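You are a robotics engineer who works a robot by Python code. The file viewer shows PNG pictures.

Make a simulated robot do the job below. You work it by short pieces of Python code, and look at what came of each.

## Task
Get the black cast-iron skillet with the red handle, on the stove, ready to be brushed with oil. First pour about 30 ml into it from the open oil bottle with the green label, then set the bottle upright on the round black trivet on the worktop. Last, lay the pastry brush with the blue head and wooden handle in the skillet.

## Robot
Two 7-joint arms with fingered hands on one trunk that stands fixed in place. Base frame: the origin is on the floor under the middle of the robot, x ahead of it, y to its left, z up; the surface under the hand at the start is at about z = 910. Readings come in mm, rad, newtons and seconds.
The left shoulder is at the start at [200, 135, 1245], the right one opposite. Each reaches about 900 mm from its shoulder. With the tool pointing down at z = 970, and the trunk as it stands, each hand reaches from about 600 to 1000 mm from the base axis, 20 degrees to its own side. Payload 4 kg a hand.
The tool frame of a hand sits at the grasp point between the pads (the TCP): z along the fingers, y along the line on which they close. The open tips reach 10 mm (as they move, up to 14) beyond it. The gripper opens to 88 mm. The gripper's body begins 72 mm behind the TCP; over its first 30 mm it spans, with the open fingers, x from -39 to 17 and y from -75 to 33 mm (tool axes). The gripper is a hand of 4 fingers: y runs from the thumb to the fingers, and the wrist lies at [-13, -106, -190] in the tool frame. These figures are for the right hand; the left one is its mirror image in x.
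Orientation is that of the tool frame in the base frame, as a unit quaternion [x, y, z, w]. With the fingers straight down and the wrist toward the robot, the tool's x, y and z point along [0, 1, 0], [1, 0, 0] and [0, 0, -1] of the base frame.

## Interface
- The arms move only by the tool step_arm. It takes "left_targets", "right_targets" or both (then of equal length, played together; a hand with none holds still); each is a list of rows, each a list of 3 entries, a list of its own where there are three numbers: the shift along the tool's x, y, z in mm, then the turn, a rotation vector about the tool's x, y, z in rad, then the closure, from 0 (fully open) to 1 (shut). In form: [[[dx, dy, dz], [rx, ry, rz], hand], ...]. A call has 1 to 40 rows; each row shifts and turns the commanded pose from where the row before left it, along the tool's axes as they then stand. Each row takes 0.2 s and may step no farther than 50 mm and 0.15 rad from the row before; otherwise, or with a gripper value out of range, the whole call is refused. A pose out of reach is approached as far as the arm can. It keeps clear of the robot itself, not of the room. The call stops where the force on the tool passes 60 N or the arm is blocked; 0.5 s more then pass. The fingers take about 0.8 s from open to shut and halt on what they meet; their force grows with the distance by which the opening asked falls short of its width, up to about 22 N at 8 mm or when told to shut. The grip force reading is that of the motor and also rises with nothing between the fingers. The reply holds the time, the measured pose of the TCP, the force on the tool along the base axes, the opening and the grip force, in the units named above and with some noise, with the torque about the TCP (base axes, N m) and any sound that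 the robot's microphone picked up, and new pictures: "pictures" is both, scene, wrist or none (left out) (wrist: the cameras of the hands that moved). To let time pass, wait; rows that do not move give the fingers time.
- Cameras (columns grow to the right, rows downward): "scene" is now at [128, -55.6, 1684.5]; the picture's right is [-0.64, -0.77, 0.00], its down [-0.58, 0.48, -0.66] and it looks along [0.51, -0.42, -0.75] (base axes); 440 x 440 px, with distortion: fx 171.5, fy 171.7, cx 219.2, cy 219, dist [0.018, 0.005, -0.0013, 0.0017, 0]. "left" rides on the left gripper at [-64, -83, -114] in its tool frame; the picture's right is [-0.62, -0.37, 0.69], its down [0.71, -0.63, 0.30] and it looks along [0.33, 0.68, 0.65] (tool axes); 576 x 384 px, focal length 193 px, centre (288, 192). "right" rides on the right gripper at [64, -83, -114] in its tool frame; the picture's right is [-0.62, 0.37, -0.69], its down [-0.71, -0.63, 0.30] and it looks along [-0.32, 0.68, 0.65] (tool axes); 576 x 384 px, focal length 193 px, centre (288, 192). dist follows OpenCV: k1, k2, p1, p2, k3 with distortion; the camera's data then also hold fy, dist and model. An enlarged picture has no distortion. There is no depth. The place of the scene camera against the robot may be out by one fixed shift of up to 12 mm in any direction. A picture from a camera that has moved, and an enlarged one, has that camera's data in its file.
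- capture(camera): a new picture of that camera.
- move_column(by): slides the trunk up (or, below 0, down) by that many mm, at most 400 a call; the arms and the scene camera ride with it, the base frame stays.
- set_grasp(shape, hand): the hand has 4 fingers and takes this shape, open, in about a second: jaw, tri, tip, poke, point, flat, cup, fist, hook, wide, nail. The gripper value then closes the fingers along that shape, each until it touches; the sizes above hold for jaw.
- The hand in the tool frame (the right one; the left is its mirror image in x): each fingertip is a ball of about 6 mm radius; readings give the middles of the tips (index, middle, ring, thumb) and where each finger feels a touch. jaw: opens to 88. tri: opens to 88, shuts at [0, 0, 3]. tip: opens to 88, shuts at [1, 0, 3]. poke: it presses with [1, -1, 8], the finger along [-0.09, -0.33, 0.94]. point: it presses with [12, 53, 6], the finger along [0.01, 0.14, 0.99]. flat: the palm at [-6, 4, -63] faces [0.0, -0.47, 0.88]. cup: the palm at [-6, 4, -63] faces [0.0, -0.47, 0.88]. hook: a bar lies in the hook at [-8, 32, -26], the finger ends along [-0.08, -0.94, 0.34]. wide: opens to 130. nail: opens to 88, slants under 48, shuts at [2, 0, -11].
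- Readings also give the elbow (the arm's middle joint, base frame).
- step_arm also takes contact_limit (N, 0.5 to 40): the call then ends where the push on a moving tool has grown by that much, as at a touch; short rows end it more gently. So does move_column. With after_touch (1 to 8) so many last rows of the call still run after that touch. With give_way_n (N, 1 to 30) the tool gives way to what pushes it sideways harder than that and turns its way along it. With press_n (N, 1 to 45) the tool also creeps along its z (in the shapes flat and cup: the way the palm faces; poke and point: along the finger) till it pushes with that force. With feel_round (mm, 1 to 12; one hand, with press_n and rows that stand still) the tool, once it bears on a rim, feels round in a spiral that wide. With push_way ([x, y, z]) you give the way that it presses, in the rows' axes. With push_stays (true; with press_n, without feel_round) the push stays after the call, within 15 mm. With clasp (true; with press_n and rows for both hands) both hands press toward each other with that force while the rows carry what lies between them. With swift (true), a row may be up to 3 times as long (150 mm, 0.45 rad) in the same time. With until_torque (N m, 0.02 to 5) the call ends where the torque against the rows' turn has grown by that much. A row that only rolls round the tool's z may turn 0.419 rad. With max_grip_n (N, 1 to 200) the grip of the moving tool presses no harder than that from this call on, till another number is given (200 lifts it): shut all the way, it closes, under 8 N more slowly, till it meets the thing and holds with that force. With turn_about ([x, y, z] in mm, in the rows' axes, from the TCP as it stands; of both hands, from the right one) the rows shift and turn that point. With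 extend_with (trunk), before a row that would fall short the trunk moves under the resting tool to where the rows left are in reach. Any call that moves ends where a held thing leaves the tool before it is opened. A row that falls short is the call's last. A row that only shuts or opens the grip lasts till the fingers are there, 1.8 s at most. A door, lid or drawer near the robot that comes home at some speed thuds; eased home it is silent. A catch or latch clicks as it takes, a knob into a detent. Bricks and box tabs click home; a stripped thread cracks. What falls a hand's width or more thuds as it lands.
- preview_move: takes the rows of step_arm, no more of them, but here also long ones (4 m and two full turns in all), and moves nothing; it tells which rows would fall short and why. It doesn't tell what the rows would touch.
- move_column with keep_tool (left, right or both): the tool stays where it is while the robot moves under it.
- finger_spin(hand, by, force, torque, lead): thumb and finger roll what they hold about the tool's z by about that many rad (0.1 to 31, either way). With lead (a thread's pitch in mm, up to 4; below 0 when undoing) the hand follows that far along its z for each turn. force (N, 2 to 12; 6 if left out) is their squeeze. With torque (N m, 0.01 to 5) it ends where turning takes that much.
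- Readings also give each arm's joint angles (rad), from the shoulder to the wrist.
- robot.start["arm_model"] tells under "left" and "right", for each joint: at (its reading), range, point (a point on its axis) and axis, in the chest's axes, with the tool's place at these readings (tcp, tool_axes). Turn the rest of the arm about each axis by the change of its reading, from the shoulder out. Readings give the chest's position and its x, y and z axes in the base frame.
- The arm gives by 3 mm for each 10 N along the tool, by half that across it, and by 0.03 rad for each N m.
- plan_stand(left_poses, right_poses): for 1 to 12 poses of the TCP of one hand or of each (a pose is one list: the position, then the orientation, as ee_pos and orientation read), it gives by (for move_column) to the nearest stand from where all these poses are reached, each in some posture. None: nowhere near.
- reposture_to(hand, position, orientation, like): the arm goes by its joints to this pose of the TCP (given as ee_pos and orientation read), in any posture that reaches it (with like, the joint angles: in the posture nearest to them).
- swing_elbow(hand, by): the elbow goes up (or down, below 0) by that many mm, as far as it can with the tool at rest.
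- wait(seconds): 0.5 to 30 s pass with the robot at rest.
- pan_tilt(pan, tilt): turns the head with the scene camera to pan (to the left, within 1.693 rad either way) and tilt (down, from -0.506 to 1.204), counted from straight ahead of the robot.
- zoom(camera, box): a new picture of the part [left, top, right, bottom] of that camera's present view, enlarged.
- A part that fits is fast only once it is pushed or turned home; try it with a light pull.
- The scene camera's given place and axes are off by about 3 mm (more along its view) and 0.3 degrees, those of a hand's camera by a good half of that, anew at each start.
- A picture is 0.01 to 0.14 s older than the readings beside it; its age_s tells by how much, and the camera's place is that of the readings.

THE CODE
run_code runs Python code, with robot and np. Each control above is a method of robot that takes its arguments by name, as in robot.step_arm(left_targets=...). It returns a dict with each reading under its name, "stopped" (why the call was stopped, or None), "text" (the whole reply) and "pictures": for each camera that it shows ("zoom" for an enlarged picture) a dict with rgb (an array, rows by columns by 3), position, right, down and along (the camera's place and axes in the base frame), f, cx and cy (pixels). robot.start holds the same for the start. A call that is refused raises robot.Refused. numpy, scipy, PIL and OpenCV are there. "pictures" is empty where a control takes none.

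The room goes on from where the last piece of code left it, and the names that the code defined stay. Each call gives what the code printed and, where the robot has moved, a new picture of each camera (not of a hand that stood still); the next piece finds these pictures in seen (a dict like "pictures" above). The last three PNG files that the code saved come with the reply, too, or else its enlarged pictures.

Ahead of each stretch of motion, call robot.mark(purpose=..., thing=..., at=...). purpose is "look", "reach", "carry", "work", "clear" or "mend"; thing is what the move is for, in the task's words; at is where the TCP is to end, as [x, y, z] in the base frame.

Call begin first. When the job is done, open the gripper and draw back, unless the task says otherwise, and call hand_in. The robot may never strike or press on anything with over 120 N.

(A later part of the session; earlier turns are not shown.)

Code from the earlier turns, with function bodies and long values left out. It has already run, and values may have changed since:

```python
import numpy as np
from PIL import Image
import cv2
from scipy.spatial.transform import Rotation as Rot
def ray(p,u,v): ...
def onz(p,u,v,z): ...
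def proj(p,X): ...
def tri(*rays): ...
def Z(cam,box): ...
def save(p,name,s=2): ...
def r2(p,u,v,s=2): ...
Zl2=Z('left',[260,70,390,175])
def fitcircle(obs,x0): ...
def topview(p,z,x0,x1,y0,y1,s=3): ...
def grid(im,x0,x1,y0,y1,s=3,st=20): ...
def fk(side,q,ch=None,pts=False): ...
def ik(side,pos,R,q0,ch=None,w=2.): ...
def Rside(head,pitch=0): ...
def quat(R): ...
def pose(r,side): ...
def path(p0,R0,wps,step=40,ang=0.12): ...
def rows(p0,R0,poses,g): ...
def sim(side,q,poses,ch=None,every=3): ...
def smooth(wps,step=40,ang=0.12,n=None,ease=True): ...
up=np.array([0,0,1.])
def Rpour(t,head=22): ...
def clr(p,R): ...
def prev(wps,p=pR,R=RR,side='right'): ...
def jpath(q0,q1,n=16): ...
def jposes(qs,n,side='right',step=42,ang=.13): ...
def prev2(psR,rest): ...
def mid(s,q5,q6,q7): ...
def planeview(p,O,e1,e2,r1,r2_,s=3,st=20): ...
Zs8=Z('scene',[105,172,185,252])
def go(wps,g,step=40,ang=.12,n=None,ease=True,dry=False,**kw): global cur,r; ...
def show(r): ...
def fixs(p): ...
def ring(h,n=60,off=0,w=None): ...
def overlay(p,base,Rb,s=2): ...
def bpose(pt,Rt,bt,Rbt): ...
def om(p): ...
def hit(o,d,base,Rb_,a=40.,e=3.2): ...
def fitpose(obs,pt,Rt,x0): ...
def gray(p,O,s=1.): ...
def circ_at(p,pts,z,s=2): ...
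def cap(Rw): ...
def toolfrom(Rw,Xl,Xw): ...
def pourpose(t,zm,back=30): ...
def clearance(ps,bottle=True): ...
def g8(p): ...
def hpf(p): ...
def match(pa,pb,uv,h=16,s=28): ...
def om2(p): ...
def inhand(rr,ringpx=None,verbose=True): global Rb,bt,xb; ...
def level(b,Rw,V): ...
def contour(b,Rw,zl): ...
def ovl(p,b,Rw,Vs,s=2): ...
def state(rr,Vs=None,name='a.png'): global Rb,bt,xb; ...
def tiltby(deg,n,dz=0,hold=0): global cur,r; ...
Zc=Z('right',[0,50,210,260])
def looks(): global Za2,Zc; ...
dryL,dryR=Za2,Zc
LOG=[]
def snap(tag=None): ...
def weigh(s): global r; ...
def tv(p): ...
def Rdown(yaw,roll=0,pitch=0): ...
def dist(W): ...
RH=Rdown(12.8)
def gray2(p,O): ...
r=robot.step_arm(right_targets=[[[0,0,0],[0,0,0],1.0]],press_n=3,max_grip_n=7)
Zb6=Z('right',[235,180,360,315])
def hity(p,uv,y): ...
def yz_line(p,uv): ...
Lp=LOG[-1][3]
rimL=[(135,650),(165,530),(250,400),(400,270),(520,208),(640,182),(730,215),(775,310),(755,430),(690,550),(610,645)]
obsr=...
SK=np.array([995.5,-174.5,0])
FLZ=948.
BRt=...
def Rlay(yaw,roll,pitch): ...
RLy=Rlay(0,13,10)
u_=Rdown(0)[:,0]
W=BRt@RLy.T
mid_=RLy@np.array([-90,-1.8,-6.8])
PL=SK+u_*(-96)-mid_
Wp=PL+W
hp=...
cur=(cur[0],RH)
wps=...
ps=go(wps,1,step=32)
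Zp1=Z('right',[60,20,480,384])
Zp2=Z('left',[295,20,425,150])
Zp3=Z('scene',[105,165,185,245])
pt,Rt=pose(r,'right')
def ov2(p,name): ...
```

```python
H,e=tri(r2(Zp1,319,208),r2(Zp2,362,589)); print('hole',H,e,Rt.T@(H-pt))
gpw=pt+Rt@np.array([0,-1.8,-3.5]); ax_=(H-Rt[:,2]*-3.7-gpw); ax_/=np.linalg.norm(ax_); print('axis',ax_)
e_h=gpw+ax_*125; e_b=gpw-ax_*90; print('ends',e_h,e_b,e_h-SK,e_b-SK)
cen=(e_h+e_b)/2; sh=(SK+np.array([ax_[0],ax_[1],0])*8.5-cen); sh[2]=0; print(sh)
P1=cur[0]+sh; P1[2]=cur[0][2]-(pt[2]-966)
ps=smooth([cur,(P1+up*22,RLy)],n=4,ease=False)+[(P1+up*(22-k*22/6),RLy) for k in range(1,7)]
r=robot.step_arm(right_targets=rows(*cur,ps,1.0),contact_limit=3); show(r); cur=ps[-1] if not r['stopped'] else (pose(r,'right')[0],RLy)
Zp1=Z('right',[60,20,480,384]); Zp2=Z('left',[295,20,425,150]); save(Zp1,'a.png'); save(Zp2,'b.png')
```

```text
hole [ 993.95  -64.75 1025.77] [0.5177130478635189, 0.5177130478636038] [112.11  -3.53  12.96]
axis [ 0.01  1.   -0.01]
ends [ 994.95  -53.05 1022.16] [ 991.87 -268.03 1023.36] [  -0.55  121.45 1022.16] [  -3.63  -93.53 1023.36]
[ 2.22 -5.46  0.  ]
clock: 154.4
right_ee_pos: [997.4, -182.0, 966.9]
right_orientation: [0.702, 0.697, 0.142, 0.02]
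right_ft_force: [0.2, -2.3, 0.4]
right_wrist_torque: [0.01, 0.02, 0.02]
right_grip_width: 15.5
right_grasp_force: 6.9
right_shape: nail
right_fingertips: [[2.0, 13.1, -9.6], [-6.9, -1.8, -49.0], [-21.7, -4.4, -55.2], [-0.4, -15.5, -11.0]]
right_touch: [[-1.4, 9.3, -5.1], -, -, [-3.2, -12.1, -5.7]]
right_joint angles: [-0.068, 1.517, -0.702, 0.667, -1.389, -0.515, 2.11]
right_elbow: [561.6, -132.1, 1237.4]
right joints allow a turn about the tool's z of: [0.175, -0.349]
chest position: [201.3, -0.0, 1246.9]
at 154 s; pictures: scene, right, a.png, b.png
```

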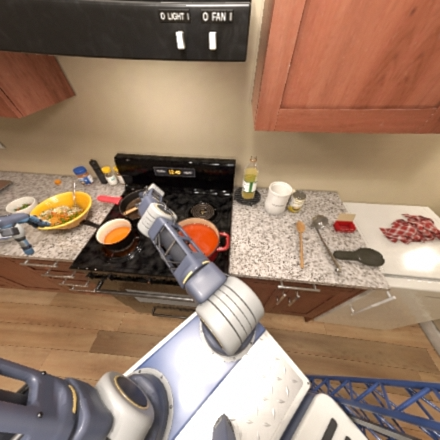

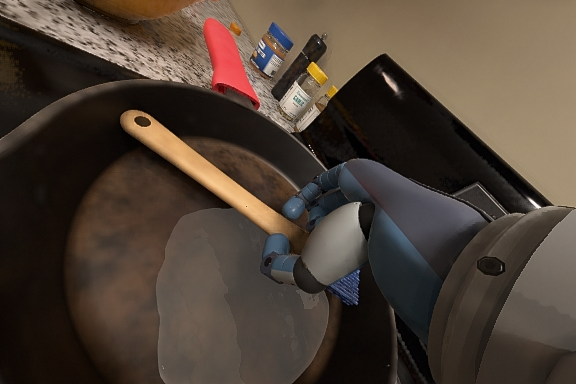

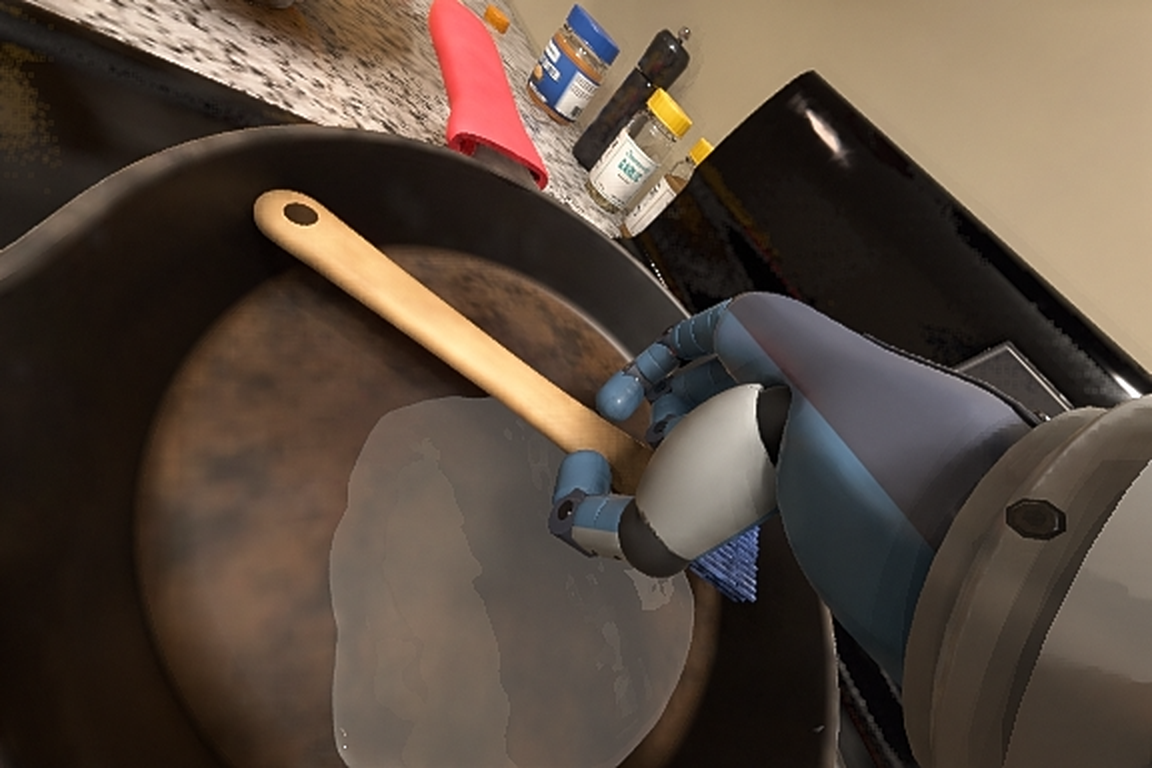

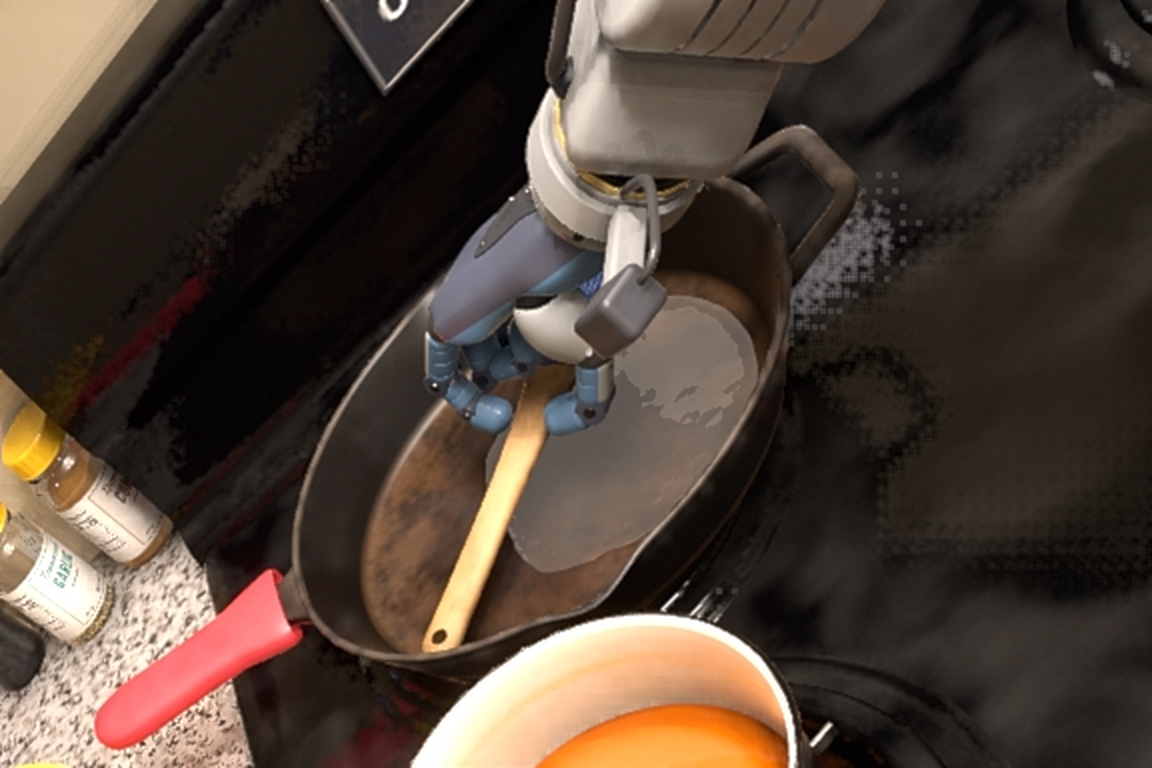

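```python
p0=cur[0]; ps=[(p0+np.array([0,-4.,-10.5])*k/4,RLy) for k in range(1,5)]
r=robot.step_arm(right_targets=rows(*cur,ps,1.0),contact_limit=3); show(r); cur=ps[-1] if not r['stopped'] else (pose(r,'right')[0],RLy)
robot.mark(purpose='clear',thing='pastry brush with the blue head and wooden handle',at=[float(v) for v in cur[0]])
r=robot.step_arm(right_targets=[[[0,0,0],[0,0,0],g] for g in (.74,.55)]); show(r)
Zp1=Z('right',[60,20,480,384]); Zp2=Z('left',[295,20,425,150]); save(Zp1,'a.png'); save(Zp2,'b.png')
```

```text
clock: 156.2
right_ee_pos: [997.8, -187.2, 956.8]
right_orientation: [0.703, 0.697, 0.142, 0.02]
right_ft_force: [-0.7, -1.0, 0.1]
right_wrist_torque: [0.01, 0.01, -0.02]
right_grip_width: 15.6
right_grasp_force: 6.8
right_shape: nail
right_fingertips: [[2.0, 13.1, -9.6], [-6.9, -1.8, -49.0], [-21.7, -4.4, -55.2], [2.1, -16.6, -11.1]]
right_touch: [[-2.6, 10.6, -4.5], -, -, [-3.0, -13.3, -5.3]]
right_joint angles: [-0.052, 1.543, -0.7, 0.635, -1.389, -0.51, 2.112]
right_elbow: [562.0, -141.5, 1229.9]
right joints allow a turn about the tool's z of: [0.175, -0.175]
chest position: [201.3, 0.1, 1246.9]
clock: 157.6
right_ee_pos: [997.8, -187.2, 957.0]
right_orientation: [0.702, 0.697, 0.142, 0.02]
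right_ft_force: [0.1, -0.4, -0.9]
right_mean force: [-0.01, -0.14, -0.14]
right_wrist_torque: [-0.02, 0.0, -0.01]
right_grip_width: 40.3
right_grasp_force: 0.0
right_shape: nail
right_fingertips: [[1.0, 25.4, -11.0], [-6.0, -3.2, -40.3], [-21.3, -5.6, -46.1], [0.5, -26.7, -11.1]]
right_joint angles: [-0.052, 1.543, -0.7, 0.635, -1.389, -0.51, 2.112]
right_elbow: [562.0, -141.5, 1229.9]
right joints allow a turn about the tool's z of: [0.175, -0.175]
chest position: [201.3, 0.1, 1246.9]
at 158 s; pictures: scene, right, a.png, b.png
```

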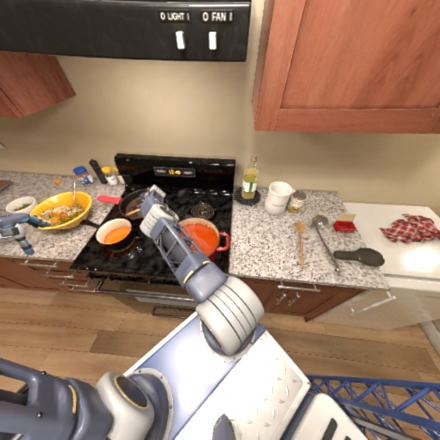

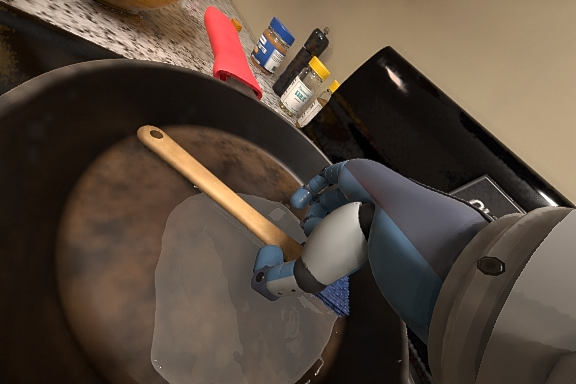

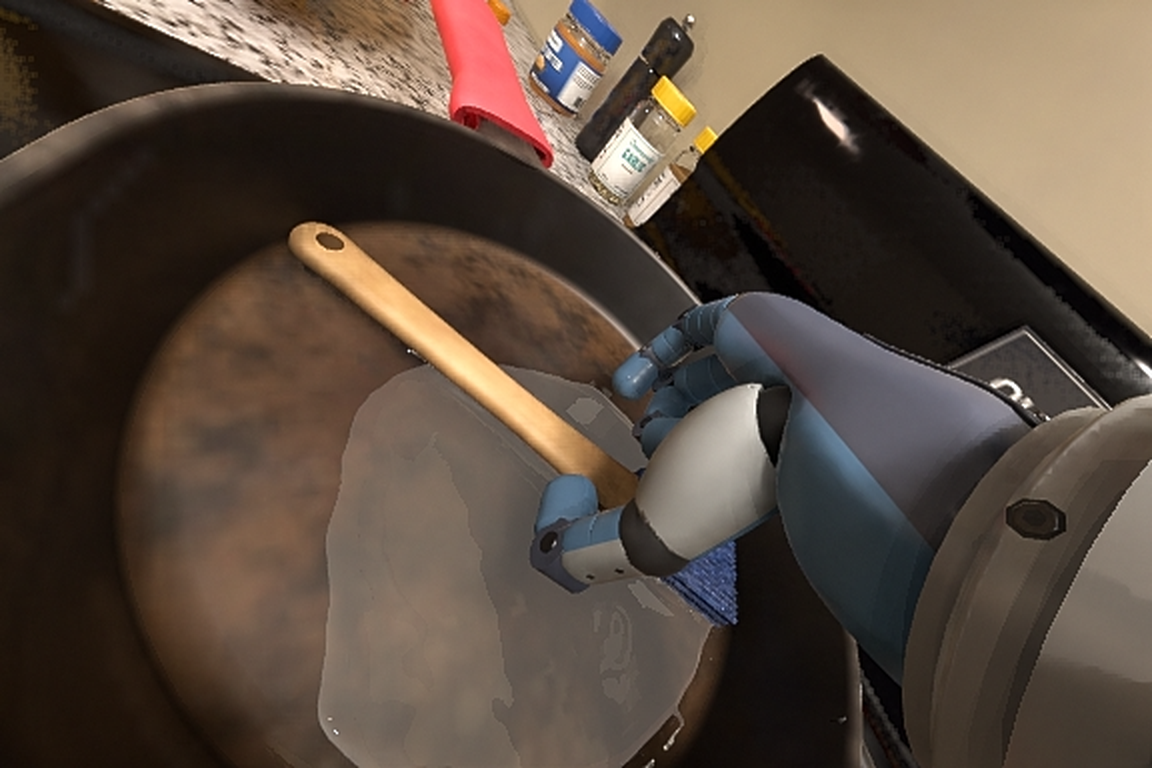

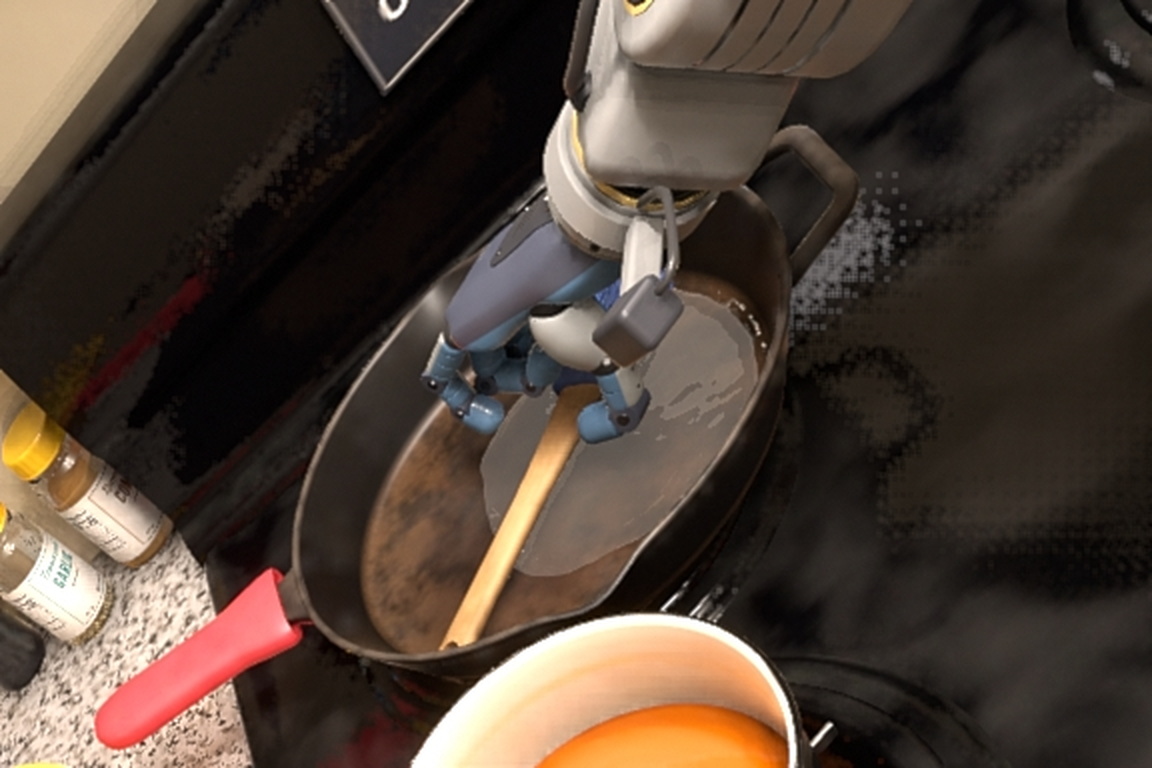

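```python
END=np.array([800,-350,1200.])
wps=[(cur[0]+np.array([-4,-2,55.]),RLy),(cur[0]+np.array([-45,-35,135.]),RLy),(END,Rlay(-8,10,3))]
hp=hp[:-len(BRt)]
ps=go(wps,.55,step=35,dry=True)
robot.mark(purpose='clear',thing='pastry brush with the blue head and wooden handle',at=[float(v) for v in END])
ps=go(wps,lambda n:np.interp(np.arange(n),[0,2,n-3],[.55,.55,0]),step=35)
Ze1=Z('left',[300,30,430,150]); save(Ze1,'a.png')
Ze2=Z('scene',[215,145,315,245]); save(Ze2,'b.png')
Ze3=Z('scene',[70,140,240,310]); save(Ze3,'c.png')
```

```text
14 every row is in reach
right fingertips at the last pose, as now bent (base frame): [[820.0, -351.0, 1217.0], [785.0, -355.0, 1240.0], [779.0, -369.0, 1245.0], [768.0, -343.0, 1207.0]]
clock: 161.4
right_ee_pos: [794.9, -347.4, 1201.8]
right_orientation: [0.752, 0.653, 0.077, 0.05]
right_ft_force: [0.3, 0.4, 0.8]
right_wrist_torque: [-0.01, 0.0, -0.04]
right_grip_width: 87.0
right_grasp_force: 0.1
right_shape: nail
right_fingertips: [[0.8, 49.2, 2.5], [-6.0, -3.2, -40.3], [-21.3, -5.6, -46.1], [-0.5, -50.5, 0.9]]
right_joint angles: [-0.164, 0.756, -0.927, 1.646, -1.497, -0.744, 1.707]
right_elbow: [464.5, -120.6, 1491.6]
right joints allow a turn about the tool's z of: [0.698, -1.745]
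chest position: [201.7, 0.1, 1245.8]
at 161 s; pictures: scene, right, a.png, b.png, c.png
```

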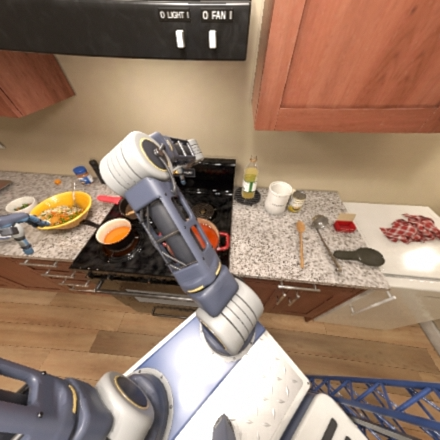

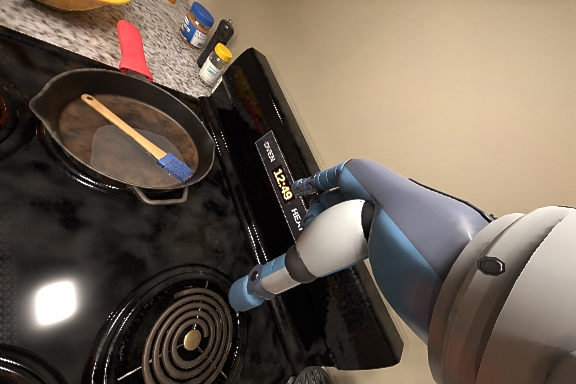

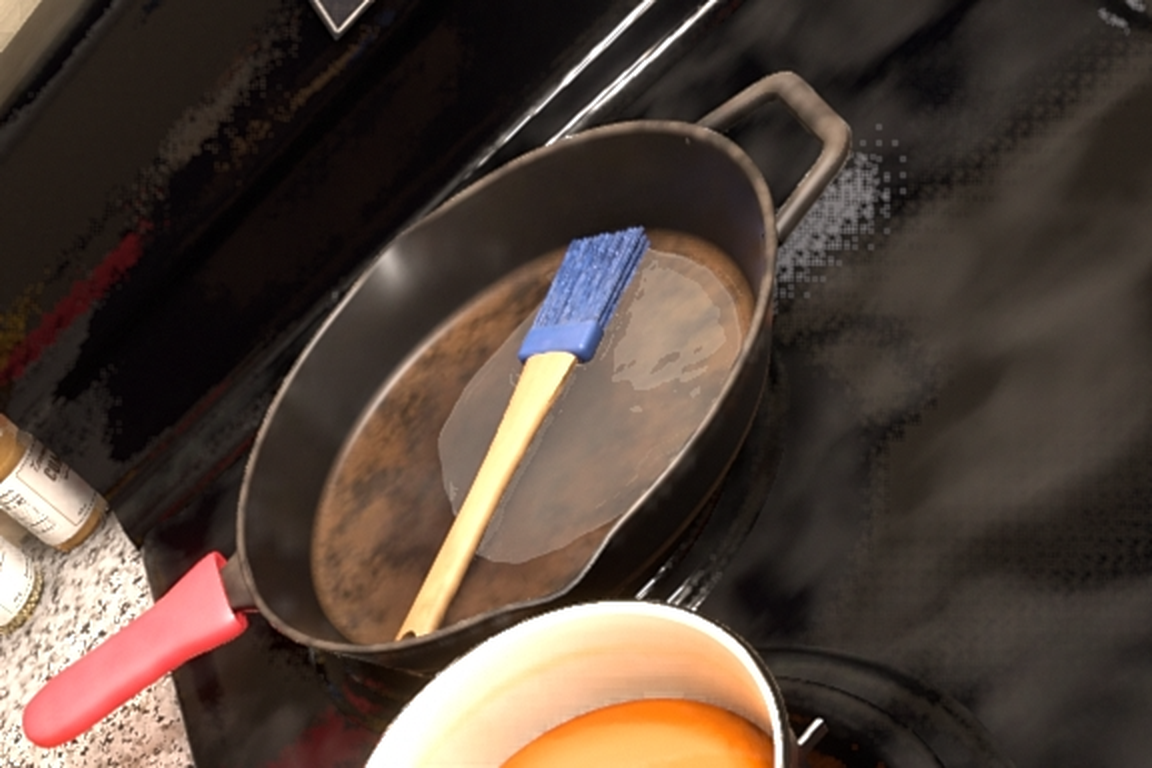

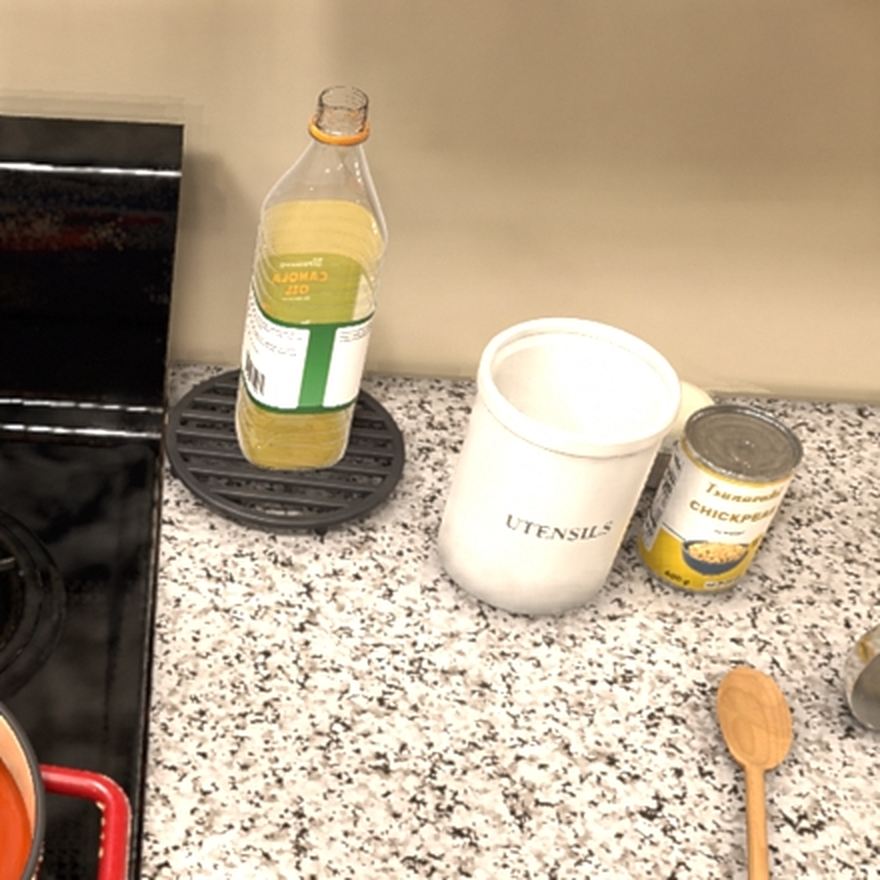

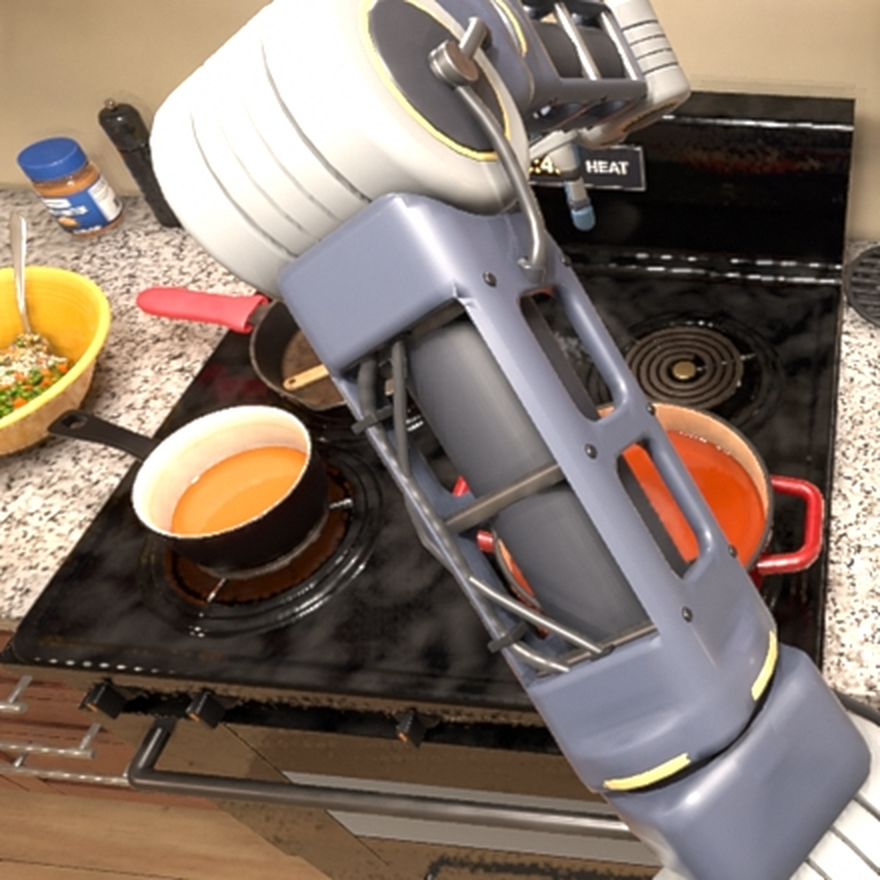

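Request:
hand_in()

```text
Handed in.
```

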